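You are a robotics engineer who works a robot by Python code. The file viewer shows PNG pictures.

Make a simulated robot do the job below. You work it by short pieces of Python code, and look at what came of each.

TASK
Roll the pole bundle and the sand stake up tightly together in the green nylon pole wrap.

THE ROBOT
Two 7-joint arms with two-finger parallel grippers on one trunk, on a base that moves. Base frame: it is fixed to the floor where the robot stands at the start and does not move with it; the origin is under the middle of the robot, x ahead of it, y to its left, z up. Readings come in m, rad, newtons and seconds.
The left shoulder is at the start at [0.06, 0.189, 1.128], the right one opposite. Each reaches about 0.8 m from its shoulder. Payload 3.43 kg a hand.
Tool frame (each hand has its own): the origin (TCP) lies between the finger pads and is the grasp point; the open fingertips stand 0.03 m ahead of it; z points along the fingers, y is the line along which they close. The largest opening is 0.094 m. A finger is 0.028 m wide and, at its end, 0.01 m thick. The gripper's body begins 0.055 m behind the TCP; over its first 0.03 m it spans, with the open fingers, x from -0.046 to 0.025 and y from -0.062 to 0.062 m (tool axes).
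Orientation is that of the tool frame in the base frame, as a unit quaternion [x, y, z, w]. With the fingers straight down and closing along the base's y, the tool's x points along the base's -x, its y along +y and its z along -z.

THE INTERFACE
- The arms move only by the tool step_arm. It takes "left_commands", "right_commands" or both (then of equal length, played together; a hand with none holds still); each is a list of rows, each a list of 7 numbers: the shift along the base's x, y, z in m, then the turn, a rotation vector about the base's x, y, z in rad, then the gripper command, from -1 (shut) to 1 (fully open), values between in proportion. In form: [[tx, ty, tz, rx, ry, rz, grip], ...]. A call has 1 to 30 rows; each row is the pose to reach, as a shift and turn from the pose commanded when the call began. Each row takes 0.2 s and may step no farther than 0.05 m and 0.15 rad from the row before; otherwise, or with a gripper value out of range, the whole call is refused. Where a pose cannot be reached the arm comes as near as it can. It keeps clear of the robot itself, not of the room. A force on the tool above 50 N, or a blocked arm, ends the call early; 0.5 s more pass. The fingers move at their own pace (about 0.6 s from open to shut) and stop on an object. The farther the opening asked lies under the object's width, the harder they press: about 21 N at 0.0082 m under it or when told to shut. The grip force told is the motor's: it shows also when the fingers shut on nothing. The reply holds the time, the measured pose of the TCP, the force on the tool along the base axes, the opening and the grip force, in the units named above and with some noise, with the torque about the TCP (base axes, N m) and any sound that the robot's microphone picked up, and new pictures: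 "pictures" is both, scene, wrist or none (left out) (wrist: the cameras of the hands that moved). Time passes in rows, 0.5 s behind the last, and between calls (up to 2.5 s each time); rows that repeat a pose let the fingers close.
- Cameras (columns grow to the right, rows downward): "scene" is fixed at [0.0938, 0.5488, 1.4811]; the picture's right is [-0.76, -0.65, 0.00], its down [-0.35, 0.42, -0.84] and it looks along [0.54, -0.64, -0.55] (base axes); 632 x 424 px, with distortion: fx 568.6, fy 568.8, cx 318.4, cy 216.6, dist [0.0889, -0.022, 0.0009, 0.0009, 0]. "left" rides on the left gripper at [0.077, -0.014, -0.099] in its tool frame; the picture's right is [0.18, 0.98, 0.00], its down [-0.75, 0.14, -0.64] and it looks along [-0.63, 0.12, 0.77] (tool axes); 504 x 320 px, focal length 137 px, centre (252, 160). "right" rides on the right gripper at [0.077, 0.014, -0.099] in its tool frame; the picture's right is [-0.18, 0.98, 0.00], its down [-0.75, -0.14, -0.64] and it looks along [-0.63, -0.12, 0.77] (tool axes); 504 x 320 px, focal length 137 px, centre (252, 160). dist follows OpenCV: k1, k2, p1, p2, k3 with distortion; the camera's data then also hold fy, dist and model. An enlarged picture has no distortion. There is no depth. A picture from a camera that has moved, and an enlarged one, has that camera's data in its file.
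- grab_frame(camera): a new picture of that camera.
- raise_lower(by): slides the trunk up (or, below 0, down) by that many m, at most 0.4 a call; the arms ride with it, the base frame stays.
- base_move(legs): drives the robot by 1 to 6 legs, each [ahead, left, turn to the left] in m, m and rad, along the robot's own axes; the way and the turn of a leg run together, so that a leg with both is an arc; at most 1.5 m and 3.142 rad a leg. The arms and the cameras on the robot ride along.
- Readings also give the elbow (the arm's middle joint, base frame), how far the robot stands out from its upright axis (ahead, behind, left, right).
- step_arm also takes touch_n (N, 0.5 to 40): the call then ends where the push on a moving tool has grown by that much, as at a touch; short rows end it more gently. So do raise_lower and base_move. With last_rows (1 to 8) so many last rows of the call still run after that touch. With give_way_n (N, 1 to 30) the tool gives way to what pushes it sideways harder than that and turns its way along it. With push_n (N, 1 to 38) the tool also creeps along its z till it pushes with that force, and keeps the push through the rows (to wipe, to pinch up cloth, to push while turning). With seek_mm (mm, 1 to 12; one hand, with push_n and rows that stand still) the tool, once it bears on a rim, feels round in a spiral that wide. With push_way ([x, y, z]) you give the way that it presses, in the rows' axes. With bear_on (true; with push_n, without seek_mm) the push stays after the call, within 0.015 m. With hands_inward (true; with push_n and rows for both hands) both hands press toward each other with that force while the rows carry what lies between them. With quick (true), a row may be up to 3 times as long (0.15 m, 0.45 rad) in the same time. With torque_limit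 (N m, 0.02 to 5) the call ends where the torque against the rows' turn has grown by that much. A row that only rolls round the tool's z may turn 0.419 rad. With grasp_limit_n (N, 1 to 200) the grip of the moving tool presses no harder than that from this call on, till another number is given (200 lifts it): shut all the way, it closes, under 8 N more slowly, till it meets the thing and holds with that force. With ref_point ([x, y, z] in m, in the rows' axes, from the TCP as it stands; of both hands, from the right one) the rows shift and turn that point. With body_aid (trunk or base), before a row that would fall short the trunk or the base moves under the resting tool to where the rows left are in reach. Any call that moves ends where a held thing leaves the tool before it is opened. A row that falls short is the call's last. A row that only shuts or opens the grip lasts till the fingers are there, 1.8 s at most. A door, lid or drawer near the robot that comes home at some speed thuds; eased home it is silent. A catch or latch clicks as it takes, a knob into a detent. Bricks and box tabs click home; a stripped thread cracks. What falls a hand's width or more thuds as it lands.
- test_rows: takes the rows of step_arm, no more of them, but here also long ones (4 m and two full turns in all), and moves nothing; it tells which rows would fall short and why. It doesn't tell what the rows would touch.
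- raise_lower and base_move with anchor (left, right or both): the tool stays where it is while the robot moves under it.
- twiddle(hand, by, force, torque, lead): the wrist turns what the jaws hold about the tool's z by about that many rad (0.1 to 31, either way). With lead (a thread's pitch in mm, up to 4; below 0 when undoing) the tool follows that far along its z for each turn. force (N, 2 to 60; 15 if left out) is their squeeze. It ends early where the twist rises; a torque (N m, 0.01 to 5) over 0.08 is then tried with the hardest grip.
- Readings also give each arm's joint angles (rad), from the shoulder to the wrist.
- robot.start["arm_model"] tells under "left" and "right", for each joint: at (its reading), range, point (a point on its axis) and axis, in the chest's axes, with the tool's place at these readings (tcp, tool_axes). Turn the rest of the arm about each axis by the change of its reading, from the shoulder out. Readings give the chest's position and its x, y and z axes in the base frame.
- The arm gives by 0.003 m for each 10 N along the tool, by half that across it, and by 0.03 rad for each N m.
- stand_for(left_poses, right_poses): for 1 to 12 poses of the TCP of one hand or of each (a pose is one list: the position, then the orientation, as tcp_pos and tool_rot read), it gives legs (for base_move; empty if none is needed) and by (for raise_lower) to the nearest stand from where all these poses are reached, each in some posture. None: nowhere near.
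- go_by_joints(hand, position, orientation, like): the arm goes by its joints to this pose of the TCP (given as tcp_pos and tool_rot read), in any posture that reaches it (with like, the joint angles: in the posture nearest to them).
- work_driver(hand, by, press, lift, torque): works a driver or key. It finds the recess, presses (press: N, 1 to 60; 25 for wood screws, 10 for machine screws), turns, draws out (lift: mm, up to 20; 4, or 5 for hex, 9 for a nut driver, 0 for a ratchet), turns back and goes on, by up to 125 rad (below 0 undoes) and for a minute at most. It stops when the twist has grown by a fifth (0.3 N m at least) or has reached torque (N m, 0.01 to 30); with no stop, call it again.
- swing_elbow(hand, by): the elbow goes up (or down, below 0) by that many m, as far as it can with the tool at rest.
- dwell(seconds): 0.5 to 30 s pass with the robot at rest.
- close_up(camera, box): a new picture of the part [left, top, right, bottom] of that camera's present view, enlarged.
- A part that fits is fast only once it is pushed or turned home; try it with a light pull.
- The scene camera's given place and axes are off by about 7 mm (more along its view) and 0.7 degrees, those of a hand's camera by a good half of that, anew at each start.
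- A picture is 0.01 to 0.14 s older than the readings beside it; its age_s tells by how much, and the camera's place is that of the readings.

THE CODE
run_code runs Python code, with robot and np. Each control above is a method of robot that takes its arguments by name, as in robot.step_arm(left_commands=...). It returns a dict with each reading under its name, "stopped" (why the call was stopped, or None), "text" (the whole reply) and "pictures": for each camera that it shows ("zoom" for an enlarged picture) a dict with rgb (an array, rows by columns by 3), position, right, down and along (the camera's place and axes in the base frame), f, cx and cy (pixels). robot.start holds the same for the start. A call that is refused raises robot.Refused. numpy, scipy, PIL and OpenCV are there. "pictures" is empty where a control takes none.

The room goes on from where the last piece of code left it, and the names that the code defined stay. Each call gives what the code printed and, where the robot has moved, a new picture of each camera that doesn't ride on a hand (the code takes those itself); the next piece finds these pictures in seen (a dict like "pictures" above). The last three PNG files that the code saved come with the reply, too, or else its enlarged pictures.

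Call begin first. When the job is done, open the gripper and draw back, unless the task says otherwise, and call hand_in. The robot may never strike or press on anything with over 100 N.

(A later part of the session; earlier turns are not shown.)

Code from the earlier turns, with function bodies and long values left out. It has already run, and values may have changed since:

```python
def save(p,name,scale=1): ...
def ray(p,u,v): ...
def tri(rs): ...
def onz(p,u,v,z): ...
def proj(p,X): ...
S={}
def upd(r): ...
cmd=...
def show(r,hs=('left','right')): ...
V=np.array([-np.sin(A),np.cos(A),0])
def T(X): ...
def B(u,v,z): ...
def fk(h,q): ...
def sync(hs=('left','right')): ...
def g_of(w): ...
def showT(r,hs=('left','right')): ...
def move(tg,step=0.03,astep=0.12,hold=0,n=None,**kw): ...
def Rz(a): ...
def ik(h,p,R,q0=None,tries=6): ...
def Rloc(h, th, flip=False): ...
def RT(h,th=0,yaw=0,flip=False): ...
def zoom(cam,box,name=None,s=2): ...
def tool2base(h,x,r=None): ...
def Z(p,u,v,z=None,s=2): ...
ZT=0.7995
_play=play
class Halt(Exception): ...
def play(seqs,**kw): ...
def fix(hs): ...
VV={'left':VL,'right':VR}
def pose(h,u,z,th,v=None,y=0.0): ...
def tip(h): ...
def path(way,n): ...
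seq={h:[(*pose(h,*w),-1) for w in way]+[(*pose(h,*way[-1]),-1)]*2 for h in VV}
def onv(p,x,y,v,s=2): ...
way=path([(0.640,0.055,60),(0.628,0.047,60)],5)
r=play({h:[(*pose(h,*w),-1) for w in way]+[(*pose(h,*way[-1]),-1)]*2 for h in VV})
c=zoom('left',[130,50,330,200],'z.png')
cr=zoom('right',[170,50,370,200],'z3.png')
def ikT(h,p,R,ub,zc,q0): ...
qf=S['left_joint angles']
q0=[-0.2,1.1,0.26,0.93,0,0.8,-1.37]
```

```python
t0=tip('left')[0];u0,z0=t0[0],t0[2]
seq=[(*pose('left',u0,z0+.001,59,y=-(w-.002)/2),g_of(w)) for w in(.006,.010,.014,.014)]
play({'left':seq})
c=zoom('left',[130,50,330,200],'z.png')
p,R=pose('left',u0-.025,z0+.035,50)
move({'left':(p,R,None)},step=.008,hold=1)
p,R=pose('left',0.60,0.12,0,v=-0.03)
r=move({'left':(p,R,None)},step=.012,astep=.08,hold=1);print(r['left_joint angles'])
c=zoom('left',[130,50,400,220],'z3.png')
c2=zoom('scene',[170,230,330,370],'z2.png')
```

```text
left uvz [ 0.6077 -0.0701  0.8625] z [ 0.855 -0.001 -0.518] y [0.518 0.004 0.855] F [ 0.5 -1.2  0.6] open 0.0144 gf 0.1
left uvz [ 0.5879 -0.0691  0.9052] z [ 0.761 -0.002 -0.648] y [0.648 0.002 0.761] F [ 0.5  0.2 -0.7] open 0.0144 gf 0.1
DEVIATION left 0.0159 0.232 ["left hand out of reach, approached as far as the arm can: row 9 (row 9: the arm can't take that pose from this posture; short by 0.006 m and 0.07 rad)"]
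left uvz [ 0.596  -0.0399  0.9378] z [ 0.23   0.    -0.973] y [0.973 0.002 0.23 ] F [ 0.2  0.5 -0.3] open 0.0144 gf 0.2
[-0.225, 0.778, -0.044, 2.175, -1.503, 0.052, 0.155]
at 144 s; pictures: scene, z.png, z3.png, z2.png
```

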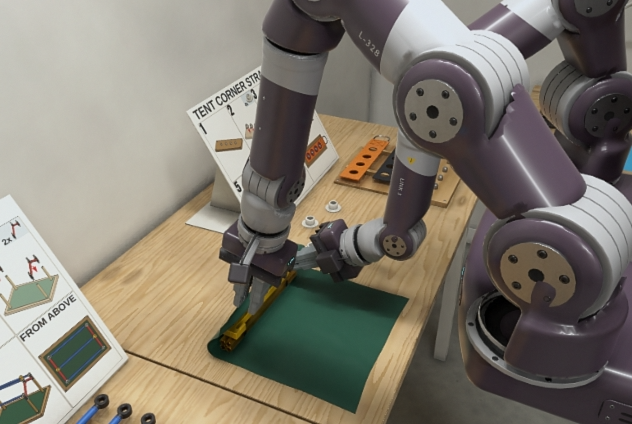

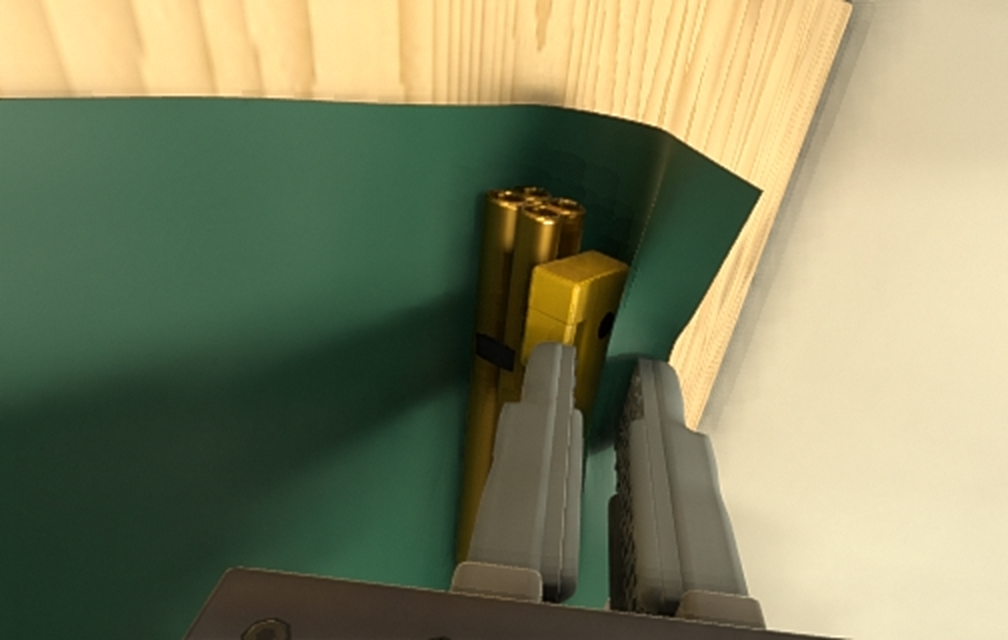

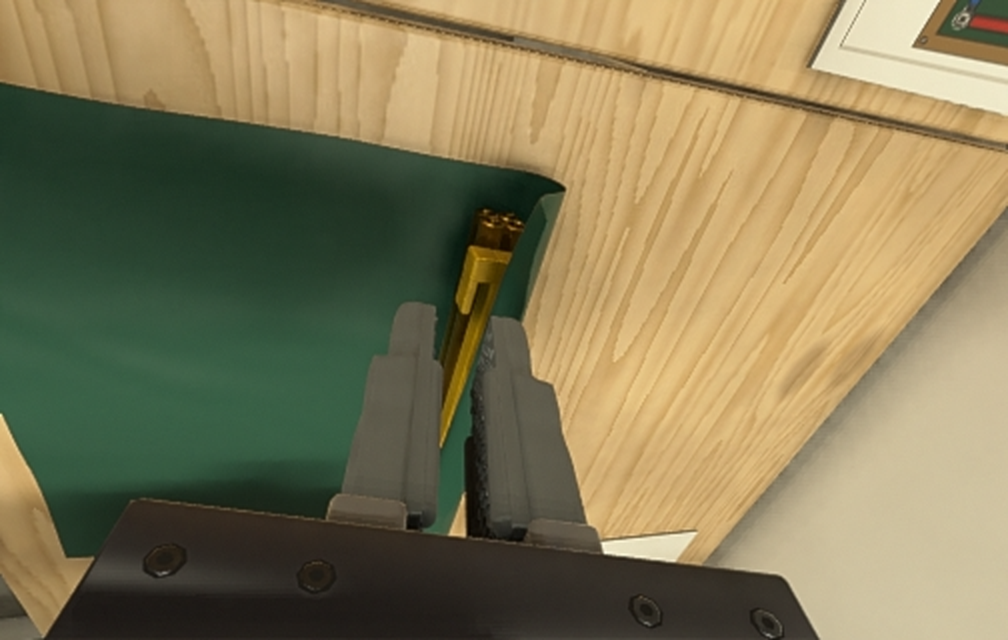

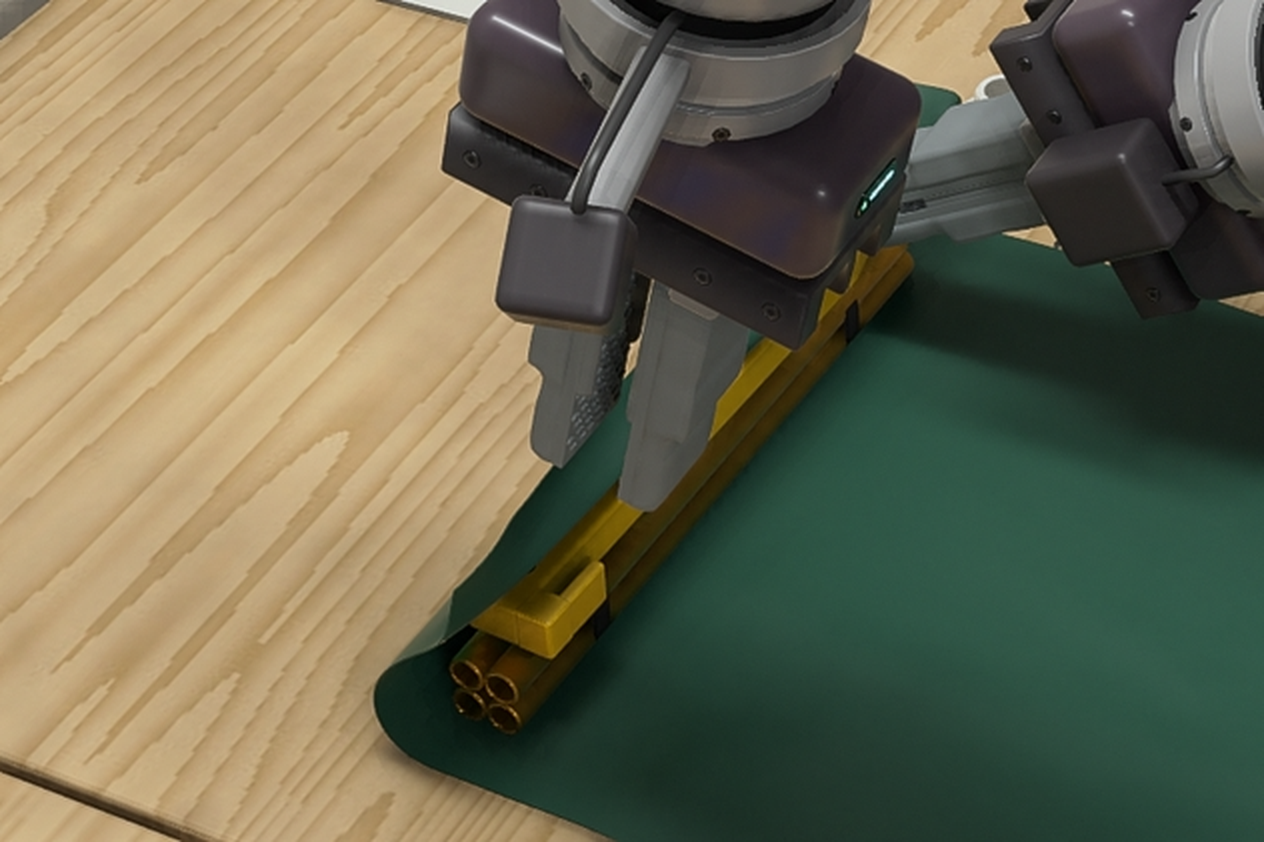

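```python
sync(['left'])
r=move({'left':(cmd['left']['p']+B(0.03,0.02,0.08),None,None)},step=.012,hold=1);print(r['left_joint angles'])
def gj(h,p,R,like=None):
    r=upd(robot.go_by_joints(hand=h,position=[float(x) for x in p],orientation=[float(x) for x in R.as_quat()],**({'like':like} if like is not None else {})))
    sync([h]);print(r['stopped'],r[h+'_joint angles']);showT(r,[h]);return r
gj('left',B(0.62,0.035,1.02),RT('left'),like=[0,0.5,0.4,1.6,0,0.65,-1.57])
c2=zoom('scene',[170,230,330,370],'z2.png')
cr=zoom('right',[170,50,370,200],'z3.png')
print(tip('right'))
```

```text
left uvz [ 0.6262 -0.0208  1.0163] z [ 0.231  0.001 -0.973] y [0.973 0.002 0.231] F [-0.2  0.5  0.5] open 0.0144 gf 0.1
[-0.155, 0.693, -0.241, 2.176, -0.131, 0.284, -1.288]
None [0.0, 0.726, -0.288, 2.018, -0.003, 0.684, -1.569]
left uvz [0.6202 0.0353 1.0212] z [-0.003  0.    -1.   ] y [ 1.    -0.001 -0.003] F [ 0.9  0.7 -0.4] open 0.0144 gf 0.1
(array([ 0.6305, -0.2305,  0.0481]), 59.4)
at 147 s; pictures: scene, z2.png, z3.png
```

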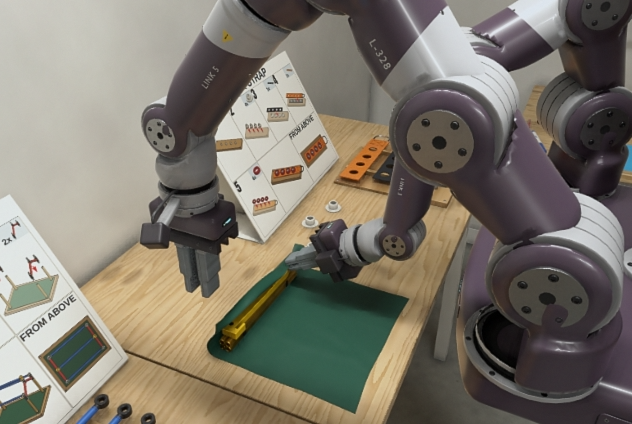

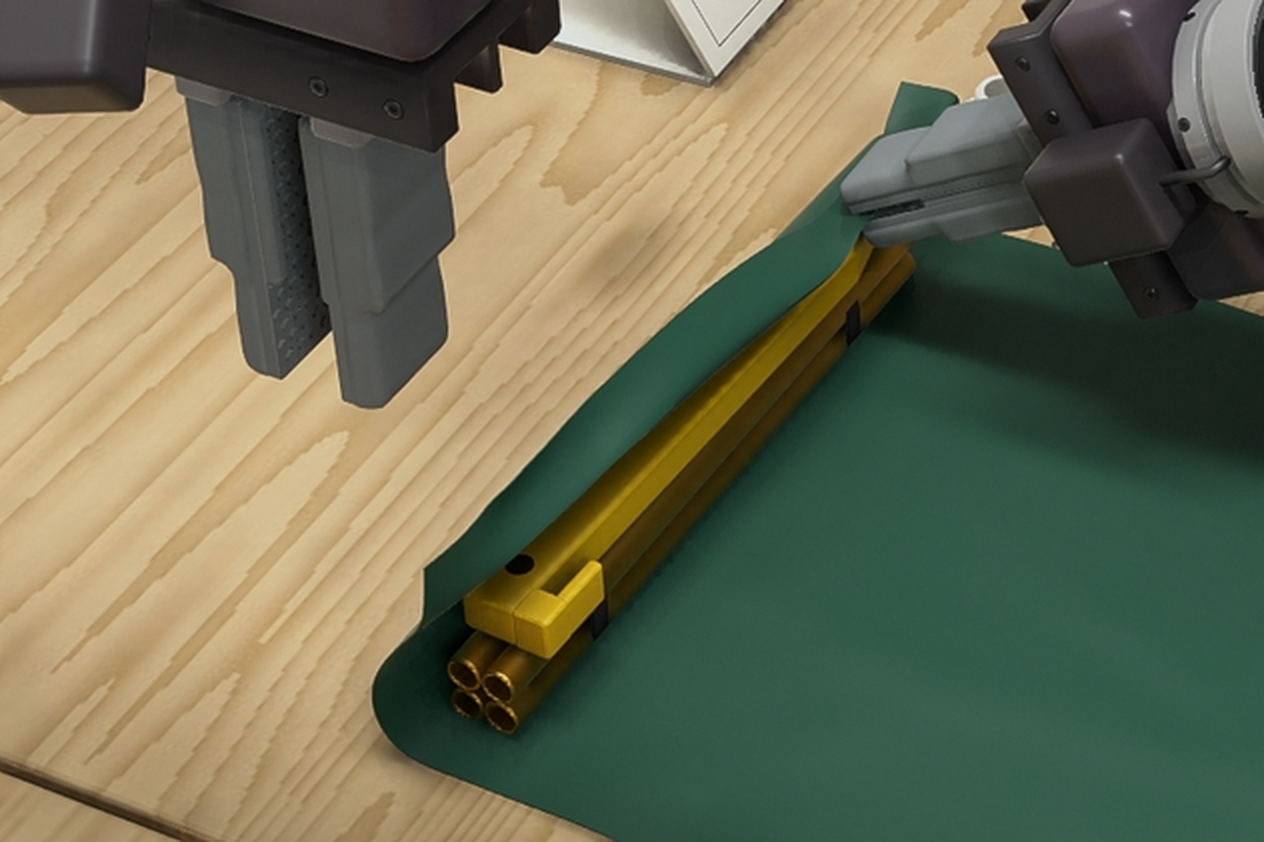

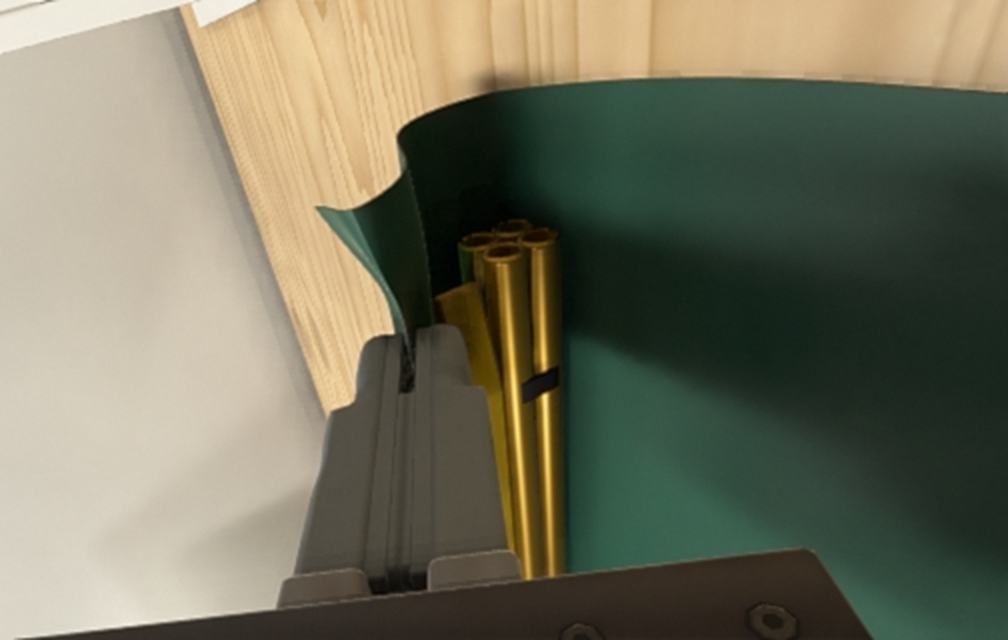

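```python
def ikT(h,p,R,ub,vb,zc,q0):
    Rb=Rz(15.5);c=B(ub,vb,zc)
    return ik(h,Rb.inv().apply(p-c),Rb.inv()*R,q0=q0,tries=1)
qa=[0,0.5,1.4,1.2,0,-1.1,-1.57];q0=[0,1.1,0.26,0.93,0,0.8,-1.57]
for ub in(0.16,0.19,0.22):
  for zc in(1.08,1.13,1.17):
    out=[]
    for u,z,th in[(.63,.03,75),(.58,.03,75)]:
        e,q=ikT('left',*pose('left',u,z,th,v=-0.128),ub,-.317,zc,qa);out.append((round(e,3),round(q[5],2),round(q[3],2)))
    for u,z,th in[(.70,.05,0),(.63,0,-15)]:
        e,q=ikT('left',*pose('left',u,z,th,v=-0.128),ub,-.317,zc,q0);out.append(round(e,3))
    for u,z,th in[(.65,.05,0),(.63,0,-15),(.58,0,-15)]:
        e,q=ikT('right',*pose('right',u,z,th,v=-0.228),ub,-.317,zc,[-.6,1.1,.26,.93,0,.8,-1]);out.append(round(e,3))
    print(ub,zc,[tuple(map(float,o)) if isinstance(o,tuple) else float(o) for o in out])
```

```text
0.16 1.08 [(0.001, -1.48, 1.53), (0.003, -1.65, 1.68), 0.0, 0.0, 0.0, 0.02, 0.002]
0.16 1.13 [(0.002, -1.53, 1.35), (0.0, -1.65, 1.36), 0.0, 0.001, 0.0, 0.014, 0.0]
0.16 1.17 [(0.0, -1.56, 1.19), (0.0, -1.65, 1.14), 0.0, 0.0, 0.0, 0.011, 0.0]
0.19 1.08 [(0.001, -1.52, 1.52), (0.0, -1.71, 1.66), 0.0, 0.0, 0.0, 0.009, 0.0]
0.19 1.13 [(0.004, -1.62, 1.42), (0.0, -1.82, 1.5), 0.0, 0.0, 0.0, 0.003, 0.0]
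0.19 1.17 [(0.001, -1.65, 1.24), (0.0, -1.88, 1.42), 0.0, 0.0, 0.0, 0.0, 0.0]
0.22 1.08 [(0.006, -1.58, 1.63), (0.0, -1.98, 1.85), 0.0, 0.001, 0.0, 0.0, 0.0]
0.22 1.13 [(0.007, -1.63, 1.4), (0.0, -1.99, 1.61), 0.0, 0.0, 0.0, 0.0, 0.0]
0.22 1.17 [(0.0, -1.84, 1.45), (0.0, -1.98, 1.45), 0.0, 0.0, 0.0, 0.0, 0.0]
at 147 s; pictures: none, as the robot has not moved
```

```python
sync(['right'])
p,R=pose('right',0.637,0.056,48)
r=move({'right':(p,R,None)},step=.004,astep=.05,hold=1);print(r['right_joint angles'])
print(tip('right'))
r=upd(robot.base_move(legs=[[0,-0.162,0.004]],anchor='right'));print(r['stopped'],r['robot x, y, heading'],T(r['chest position']),r['right_joint angles']);sync()
print(tip('right'),tip('left'))
c2=zoom('scene',[170,230,330,370],'z2.png')
```

```text
right uvz [ 0.6126 -0.2304  0.8756] z [ 0.748  0.004 -0.664] y [-0.664  0.004 -0.748] F [-0.5 -0.2  0.3] open 0.0019 gf 21.1
[-0.433, 0.209, 1.482, 1.279, -2.635, 0.693, 1.464]
(array([ 0.635 , -0.2303,  0.0562]), 48.4)
None [0.2367, -0.2643, 0.268] [ 0.1579 -0.3164  1.1698] [-0.841, 0.557, 1.126, 1.103, -1.979, 0.651, 1.136]
(array([ 0.6352, -0.2304,  0.0553]), 48.5) (array([ 0.6195, -0.1263,  0.1908]), -0.1)
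at 153 s; pictures: scene, z2.png
```

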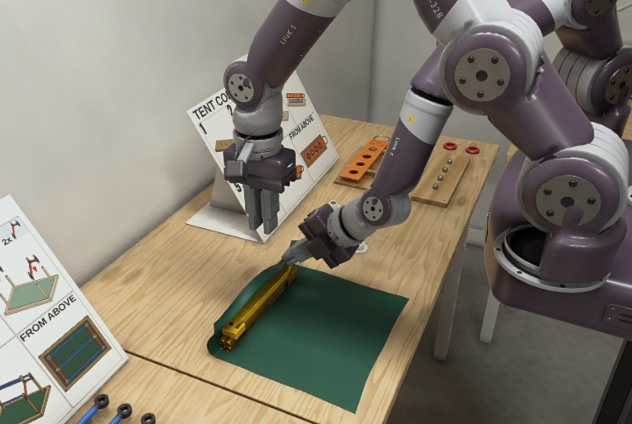

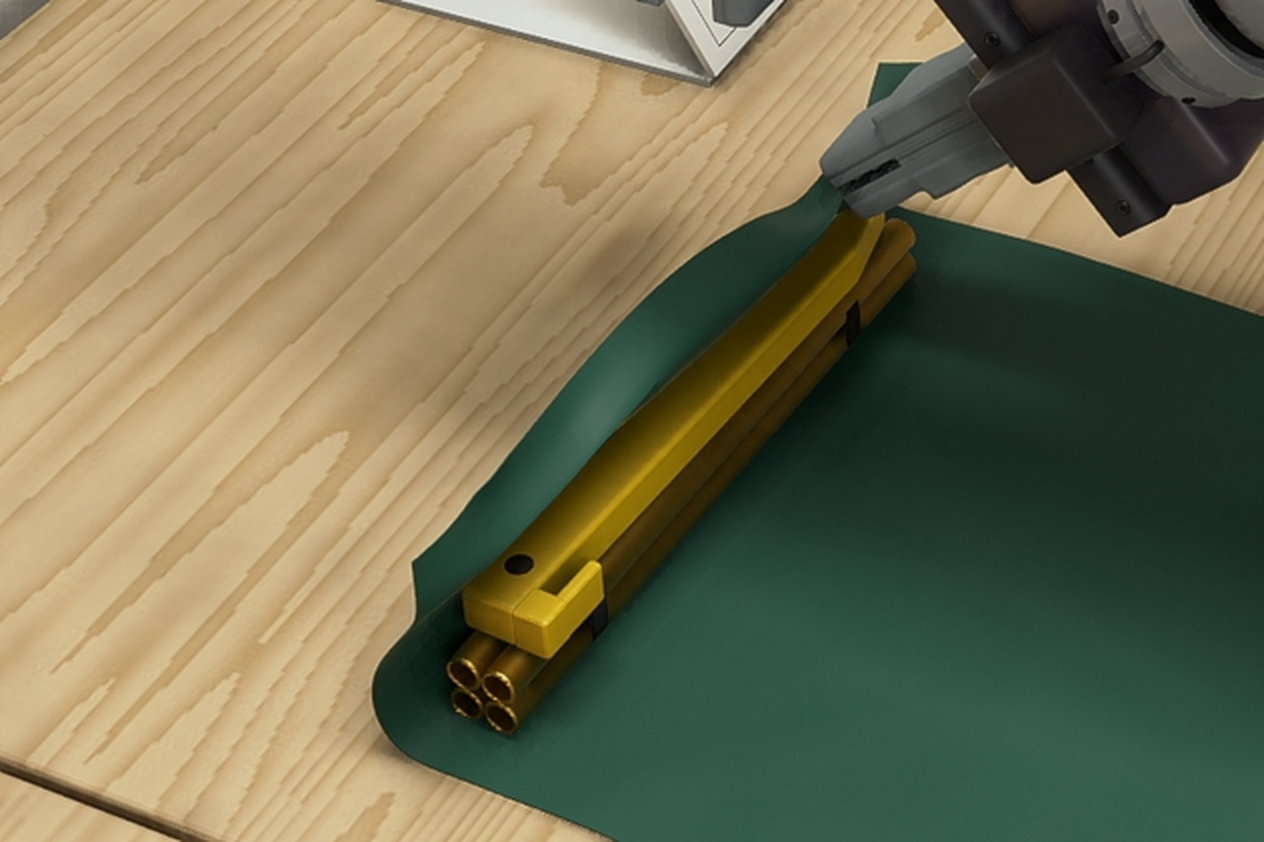

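```python
r=upd(robot.base_move(legs=[[0.03,0,0]],anchor='right'));print(r['stopped'],r['robot x, y, heading'],T(r['chest position']),r['right_joint angles']);sync()
print(tip('right'),tip('left'),r['left_joint angles'])
vs=T(r['chest position'])[1]+0.1885;print('left shoulder v',vs)
VV['left']=VL=-0.128
seq={'left':[(*pose('left',0.64,0.20,th),cmd['left']['g']) for th in np.arange(0,76,5)]}
_play(seq,test=True)
for a,b in[(0,30),(35,55),(60,75),(70,50),(45,25),(20,0)]:
    r=play({'left':[(*pose('left',0.64,0.20,th),cmd['left']['g']) for th in np.linspace(a,b,int(abs(b-a)/5)+1)]},quiet=True);print(tip('left'),r['left_joint angles'])
```

```text
None [0.2611, -0.2529, 0.27] [ 0.1872 -0.3154  1.1718] [-0.908, 0.497, 1.182, 1.155, -1.96, 0.689, 1.19]
(array([ 0.635 , -0.2298,  0.0558]), 48.5) (array([ 0.649 , -0.1253,  0.1915]), -0.1) [0.0, 0.735, -0.284, 2.021, -0.003, 0.668, -1.567]
left shoulder v -0.12690377021758398
every row is in reach
(array([ 0.6405, -0.1294,  0.1992]), 30.0) [-0.009, 0.475, -0.159, 2.494, -0.005, -0.192, -1.559]
(array([ 0.6418, -0.1292,  0.1999]), 55.1) [-0.019, 0.4, 0.225, 2.58, 0.019, -1.025, -1.571]
(array([ 0.6411, -0.13  ,  0.1993]), 74.8) [-0.016, 0.607, 0.508, 2.461, 0.014, -1.744, -1.566]
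(array([ 0.6418, -0.1305,  0.2002]), 50.2) [-0.012, 0.361, 0.176, 2.562, 0.009, -0.836, -1.571]
(array([ 0.642 , -0.1288,  0.2004]), 25.1) [-0.007, 0.363, -0.028, 2.344, 0.051, 0.023, -1.618]
(array([ 0.6399, -0.128 ,  0.1992]), 0.0) [-0.003, 0.572, -0.129, 1.97, 0.01, 0.723, -1.58]
at 165 s; pictures: scene
```

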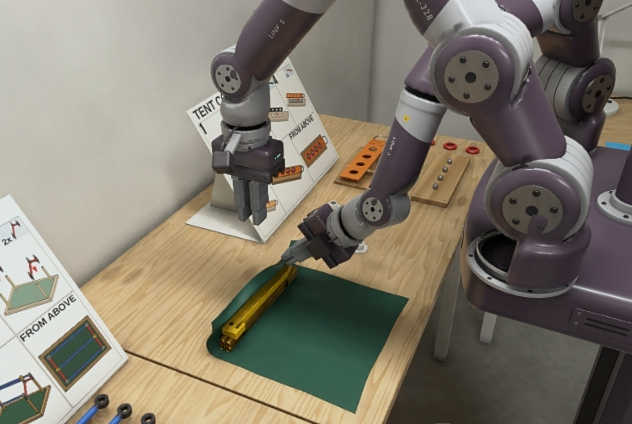

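```python
p,R=pose('right',0.631,0.050,55)
r=move({'right':(p,R,None)},step=.003,astep=.05,hold=1);print(tip('right'),r['right_joint angles'])
w=0.05
move({'left':(*pose('left',0.72,0.12,0,v=-0.118,y=w/2),g_of(w))},hold=1)
r=move({'left':(*pose('left',0.72,0.05,0,v=-0.118,y=w/2),g_of(w))},step=.012,hold=1)
c=zoom('left',[100,0,330,200],'z.png')
c2=zoom('scene',[170,230,330,370],'z2.png')
```

```text
right uvz [ 0.6085 -0.2315  0.866 ] z [ 0.818  0.004 -0.576] y [-0.576  0.001 -0.818] F [ 0.3  0.6 -0.2] open 0.0019 gf 20.6
(array([ 0.633 , -0.2314,  0.0492]), 54.8) [-0.953, 0.494, 1.208, 1.173, -2.005, 0.822, 1.278]
left uvz [ 0.7449 -0.1182  0.9474] z [ 0.002 -0.006 -1.   ] y [ 1.    -0.002  0.002] F [ 0.8  0.6 -0.2] open 0.0501 gf 0.0
left uvz [ 0.7461 -0.1173  0.8804] z [ 0.002 -0.006 -1.   ] y [ 1.    -0.002  0.002] F [-0.1  0.1 -0.6] open 0.0501 gf 0.1
at 170 s; pictures: scene, z.png, z2.png
```

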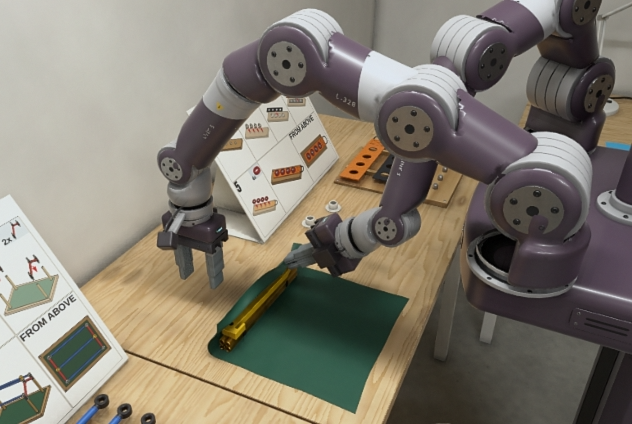

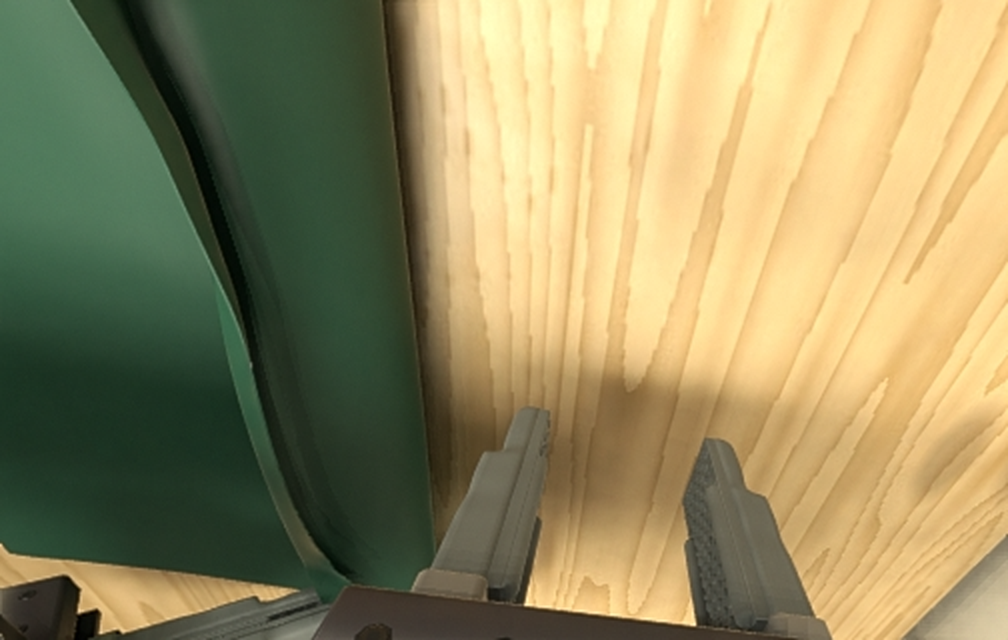

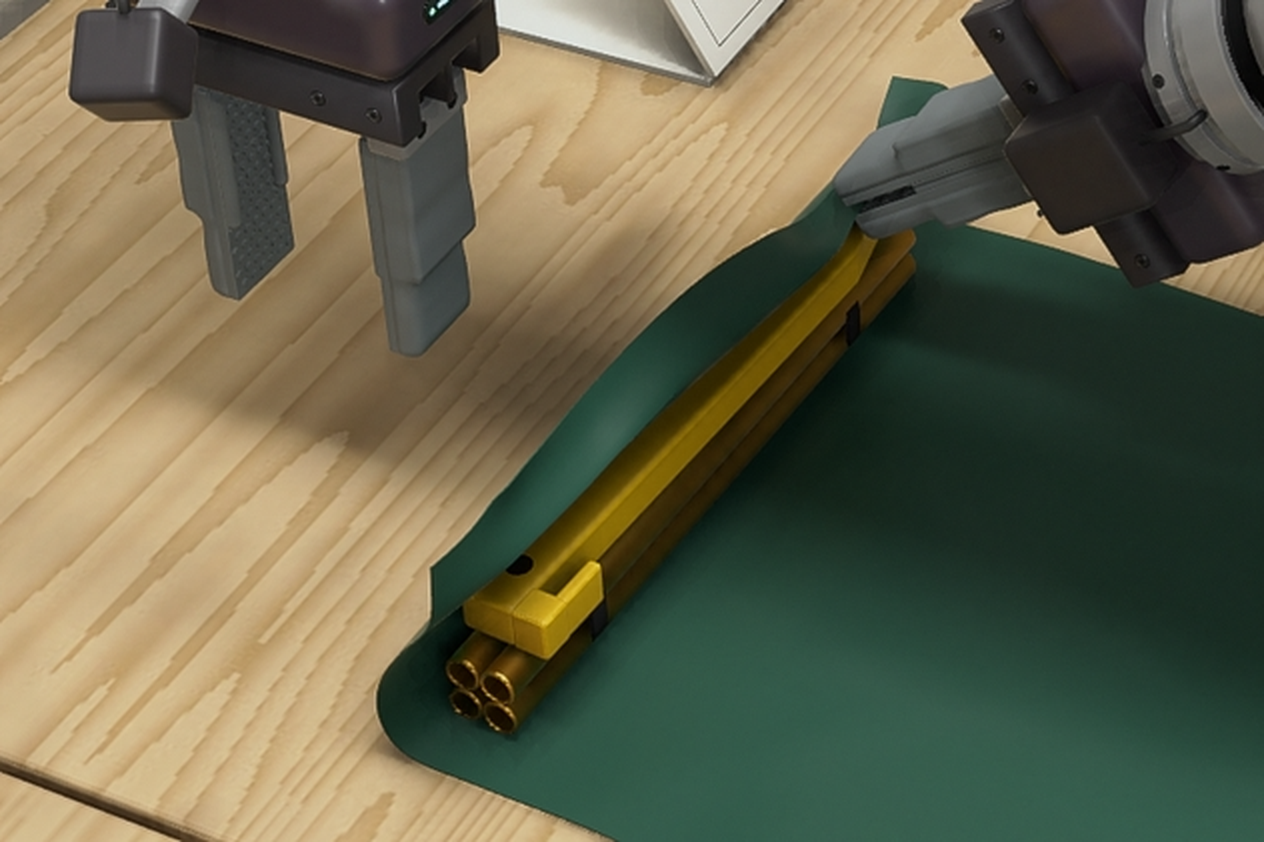

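```python
way=path([(0.72,0.05),(0.69,0.045),(0.643,0.044)],[4,10])
seq={'left':[(*pose('left',u,z,0,v=-0.118,y=w/2),g_of(w)) for u,z in way+[way[-1]]*2]}
_play(seq,test=True)
r=play(seq);print(tip('left'))
c=zoom('left',[130,30,330,200],'z.png')
cr=zoom('right',[170,50,370,200],'z3.png')
c2=zoom('scene',[170,230,330,370],'z2.png')
```

```text
every row is in reach
left uvz [ 0.6683 -0.1187  0.8723] z [ 0.005 -0.006 -1.   ] y [ 1.    -0.002  0.005] F [ 0.8  0.7 -0.1] open 0.0501 gf 0.0
(array([ 0.6684, -0.1189,  0.0428]), 0.3)
at 174 s; pictures: scene, z.png, z3.png, z2.png
```

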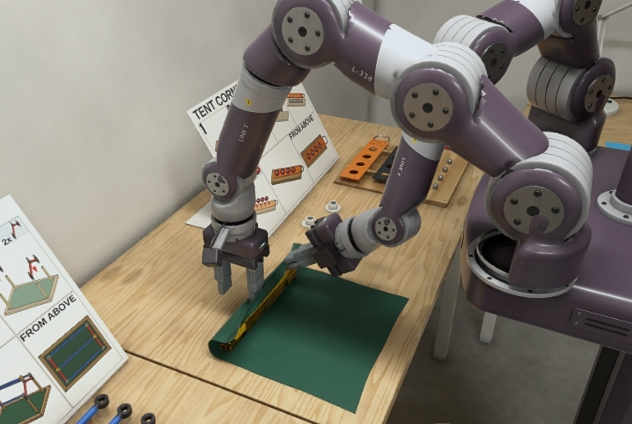

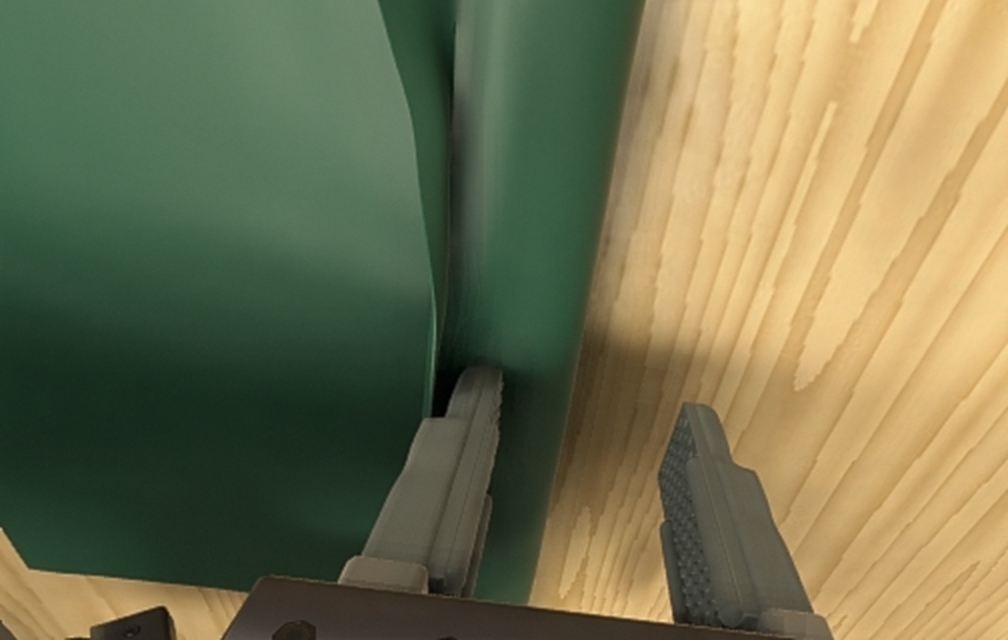

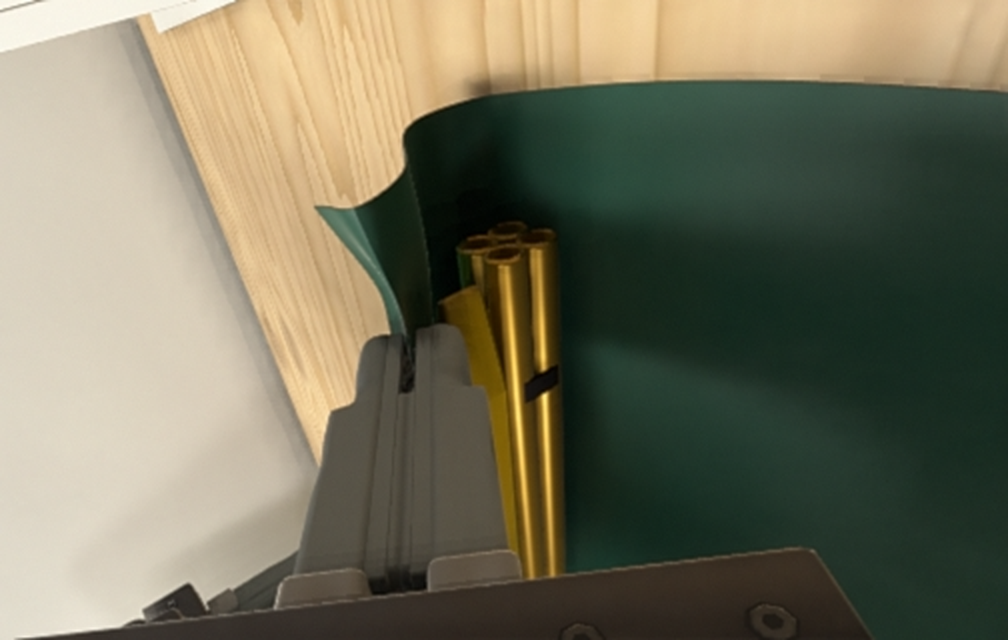

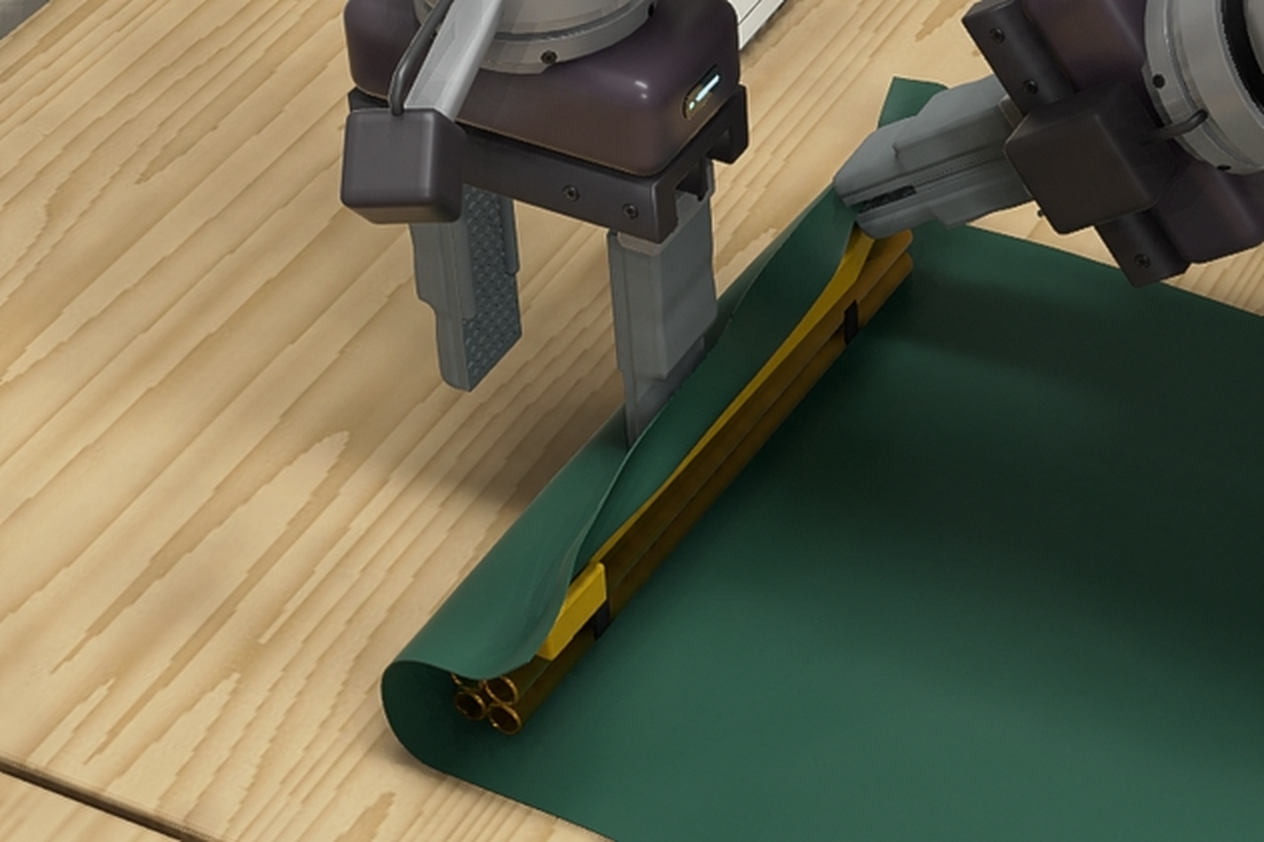

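```python
r=move({'left':(*pose('left',0.644,0.036,0,v=-0.118,y=w/2),None)},step=.001,touch_n=1.8);print(tip('left'))
t0=tip('right')[0];u0,z0=t0[0],t0[2]
play({'right':[(*pose('right',u0-.002,z0+.001,55,y=-(x-.002)/2),g_of(x)) for x in(.006,.010,.014,.014)]})
p,R=pose('right',u0-.03,z0+.03,55)
move({'right':(p,R,None)},step=.008,hold=1)
p,R=pose('right',u0-.03,z0+.07,45,v=-0.25)
move({'right':(p,R,None)},step=.012,hold=1)
c=zoom('left',[130,30,330,200],'z.png')
cr=zoom('right',[130,50,370,200],'z3.png')
c2=zoom('scene',[170,230,330,370],'z2.png')
```

```text
STOPPED stopped in row 7 (left hand): the force on the tool changed by as much as was asked; the commanded pose now lies on the row's line, as far along as the tool got
left uvz [ 0.6686 -0.1183  0.8698] z [ 0.002 -0.006 -1.   ] y [ 1.    -0.002  0.002] F [-0.2 -0.8  0.3] open 0.05 gf 0.1
(array([ 0.6687, -0.1185,  0.0403]), 0.1)
right uvz [ 0.6067 -0.2314  0.8648] z [ 0.817  0.003 -0.577] y [-0.577  0.001 -0.817] F [-0.3  0.4 -0.1] open 0.0146 gf 0.2
right uvz [ 0.5819 -0.2313  0.897 ] z [ 0.816  0.004 -0.578] y [-0.578 -0.    -0.816] F [-0.5  0.4 -0.6] open 0.0146 gf 0.1
right uvz [ 0.5853 -0.2518  0.94  ] z [ 0.704  0.009 -0.711] y [-0.711 -0.001 -0.704] F [-0.7 -0.2 -0.8] open 0.0146 gf 0.0
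at 182 s; pictures: scene, z.png, z3.png, z2.png
```

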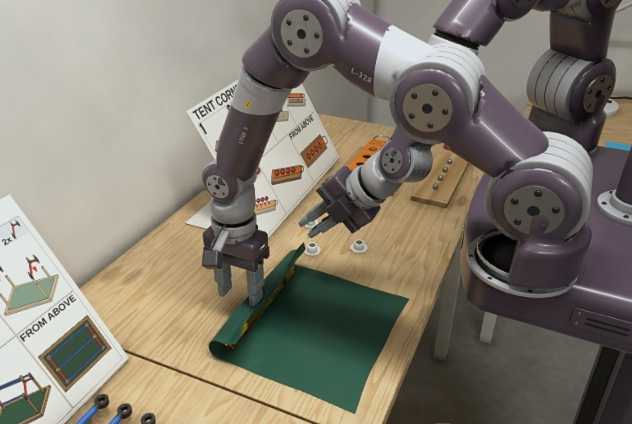

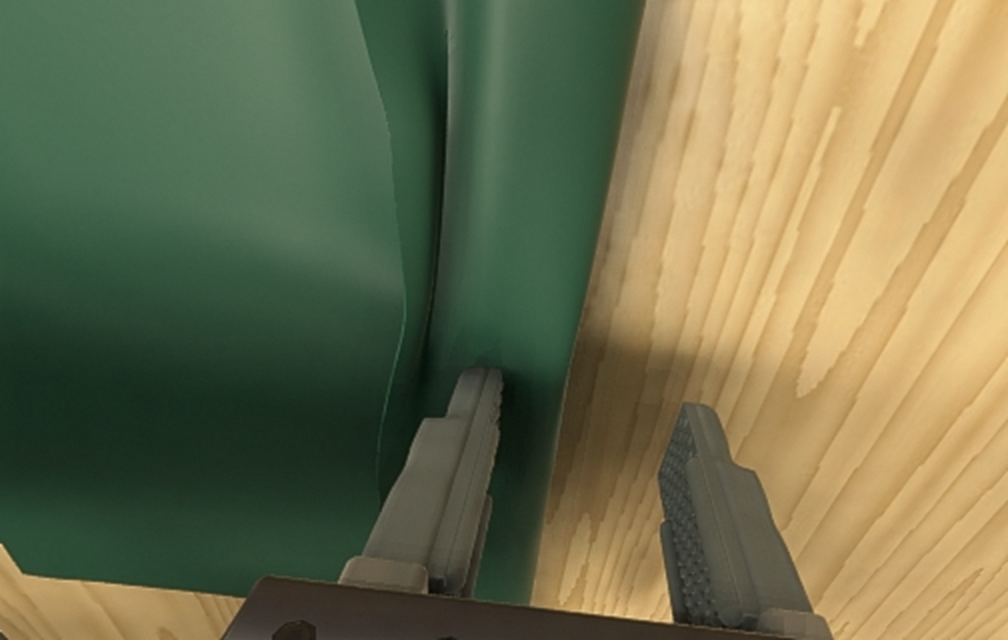

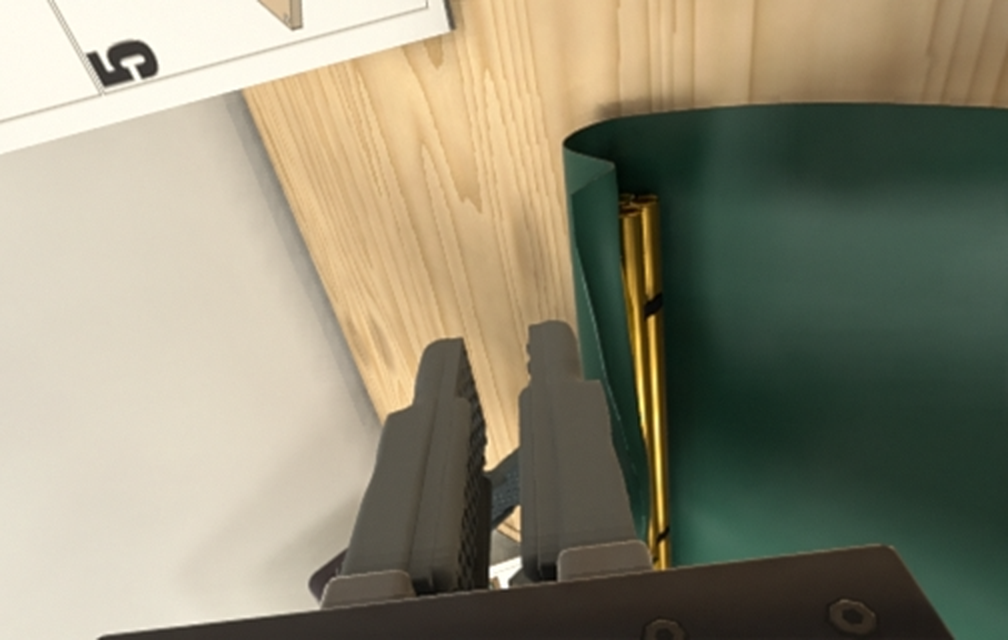

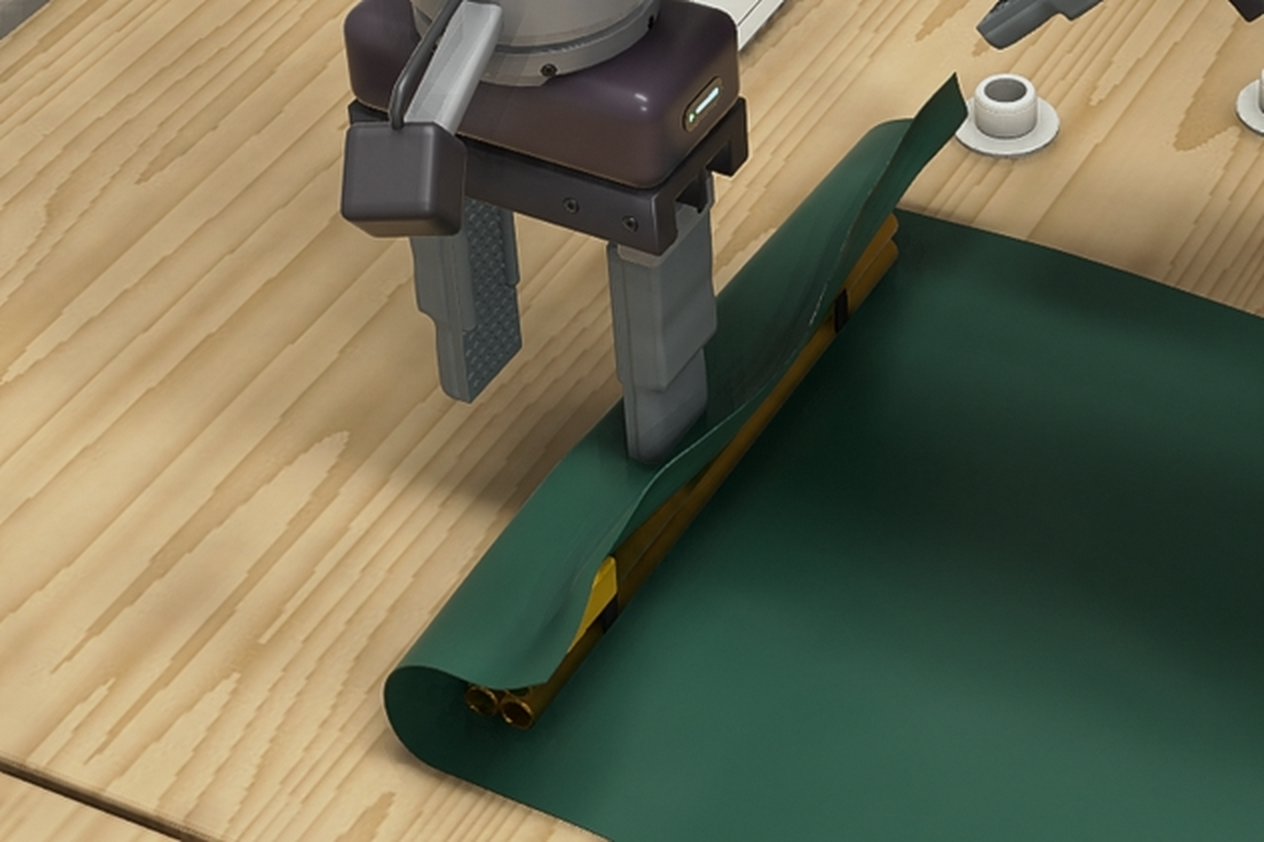

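```python
print([onv(cr,*q,-0.260) for q in[(648,199),(630,211)]],onv(cr,654,307,-0.222),onv(cr,663,535,-0.080))
r=move({'right':(*pose('right',0.585,0.11,20,v=-0.26),None)},step=.012,astep=.07,hold=1);print(r['right_joint angles'])
r=move({'right':(*pose('right',0.585,0.09,0,v=-0.25),None)},step=.012,astep=.07,hold=2);print(r['right_joint angles'])
cr=zoom('right',[130,30,370,200],'z3.png')
```

```text
[array([0.6364, 0.014 ]), array([0.6355, 0.0262])] [0.6298 0.0216] [0.6328 0.015 ]
right uvz [ 0.5758 -0.2615  0.9368] z [ 0.341  0.005 -0.94 ] y [-0.94  -0.001 -0.341] F [0.1 0.8 0. ] open 0.0146 gf 0.1
[-0.752, 0.478, 0.403, 1.869, -1.084, 0.265, 0.218]
right uvz [ 0.5867 -0.2517  0.9201] z [-0.004  0.005 -1.   ] y [-1.     0.002  0.004] F [-0.3  0.2  0.5] open 0.0146 gf 0.0
[-0.637, 0.827, -0.009, 1.799, 0.01, 0.518, -0.939]
at 188 s; pictures: scene, z3.png
```

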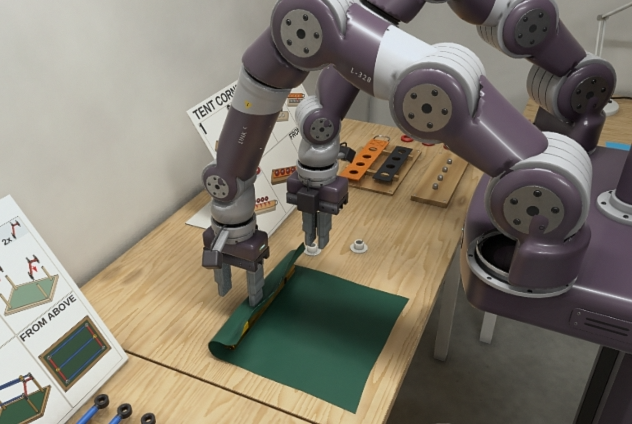

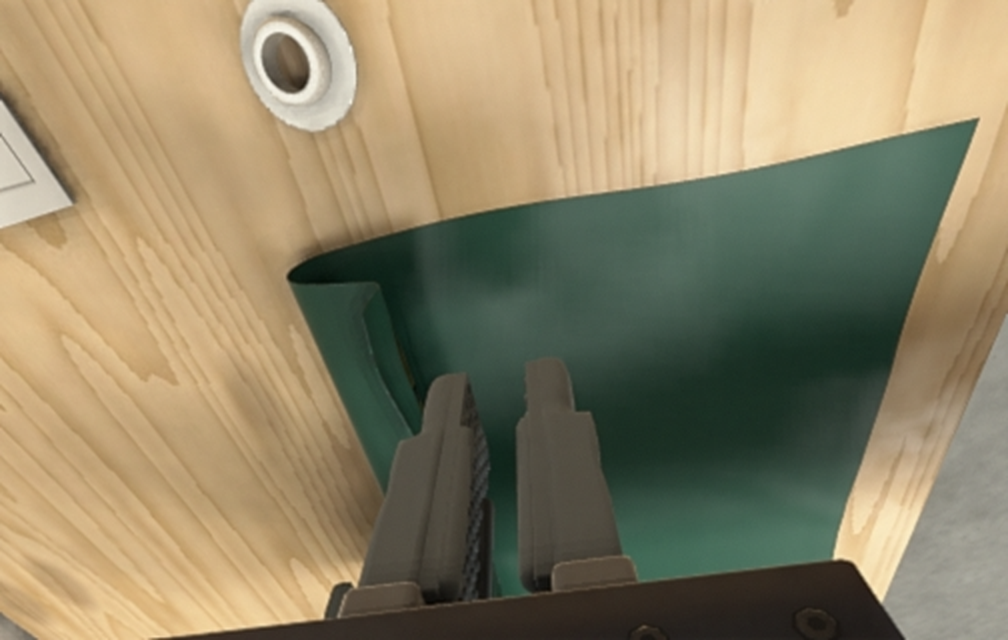

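```python
w=0.07
seq=[(*pose('left',0.6437,0.0425,0,v=-0.118,y=.025),g_of(.05))]
seq+=[(*pose('left',0.6437,0.0425,0,v=-0.118-(x-.05)/2,y=x/2),g_of(x)) for x in(.054,.058,.062,.066,.07)]
way=path([(0.6437,0.0425),(0.631,0.0415),(0.628,0.037),(0.626,0.025)],[5,2,4])
seq+=[(*pose('left',u,z,0,y=w/2),g_of(w)) for u,z in way+[way[-1]]*2]
r=play({'left':seq});print(tip('left'))
c=zoom('left',[130,30,330,200],'z.png')
c2=zoom('scene',[170,230,330,370],'z2.png')
cr=zoom('right',[130,30,370,200],'z3.png')
```

```text
left uvz [ 0.6622 -0.1284  0.8516] z [ 0.003 -0.    -1.   ] y [ 1.    -0.001  0.003] F [-0.4 -0.3  0.4] open 0.0703 gf 0.0
(array([ 0.6622, -0.1284,  0.0221]), 0.2)
at 192 s; pictures: scene, z.png, z2.png, z3.png
```

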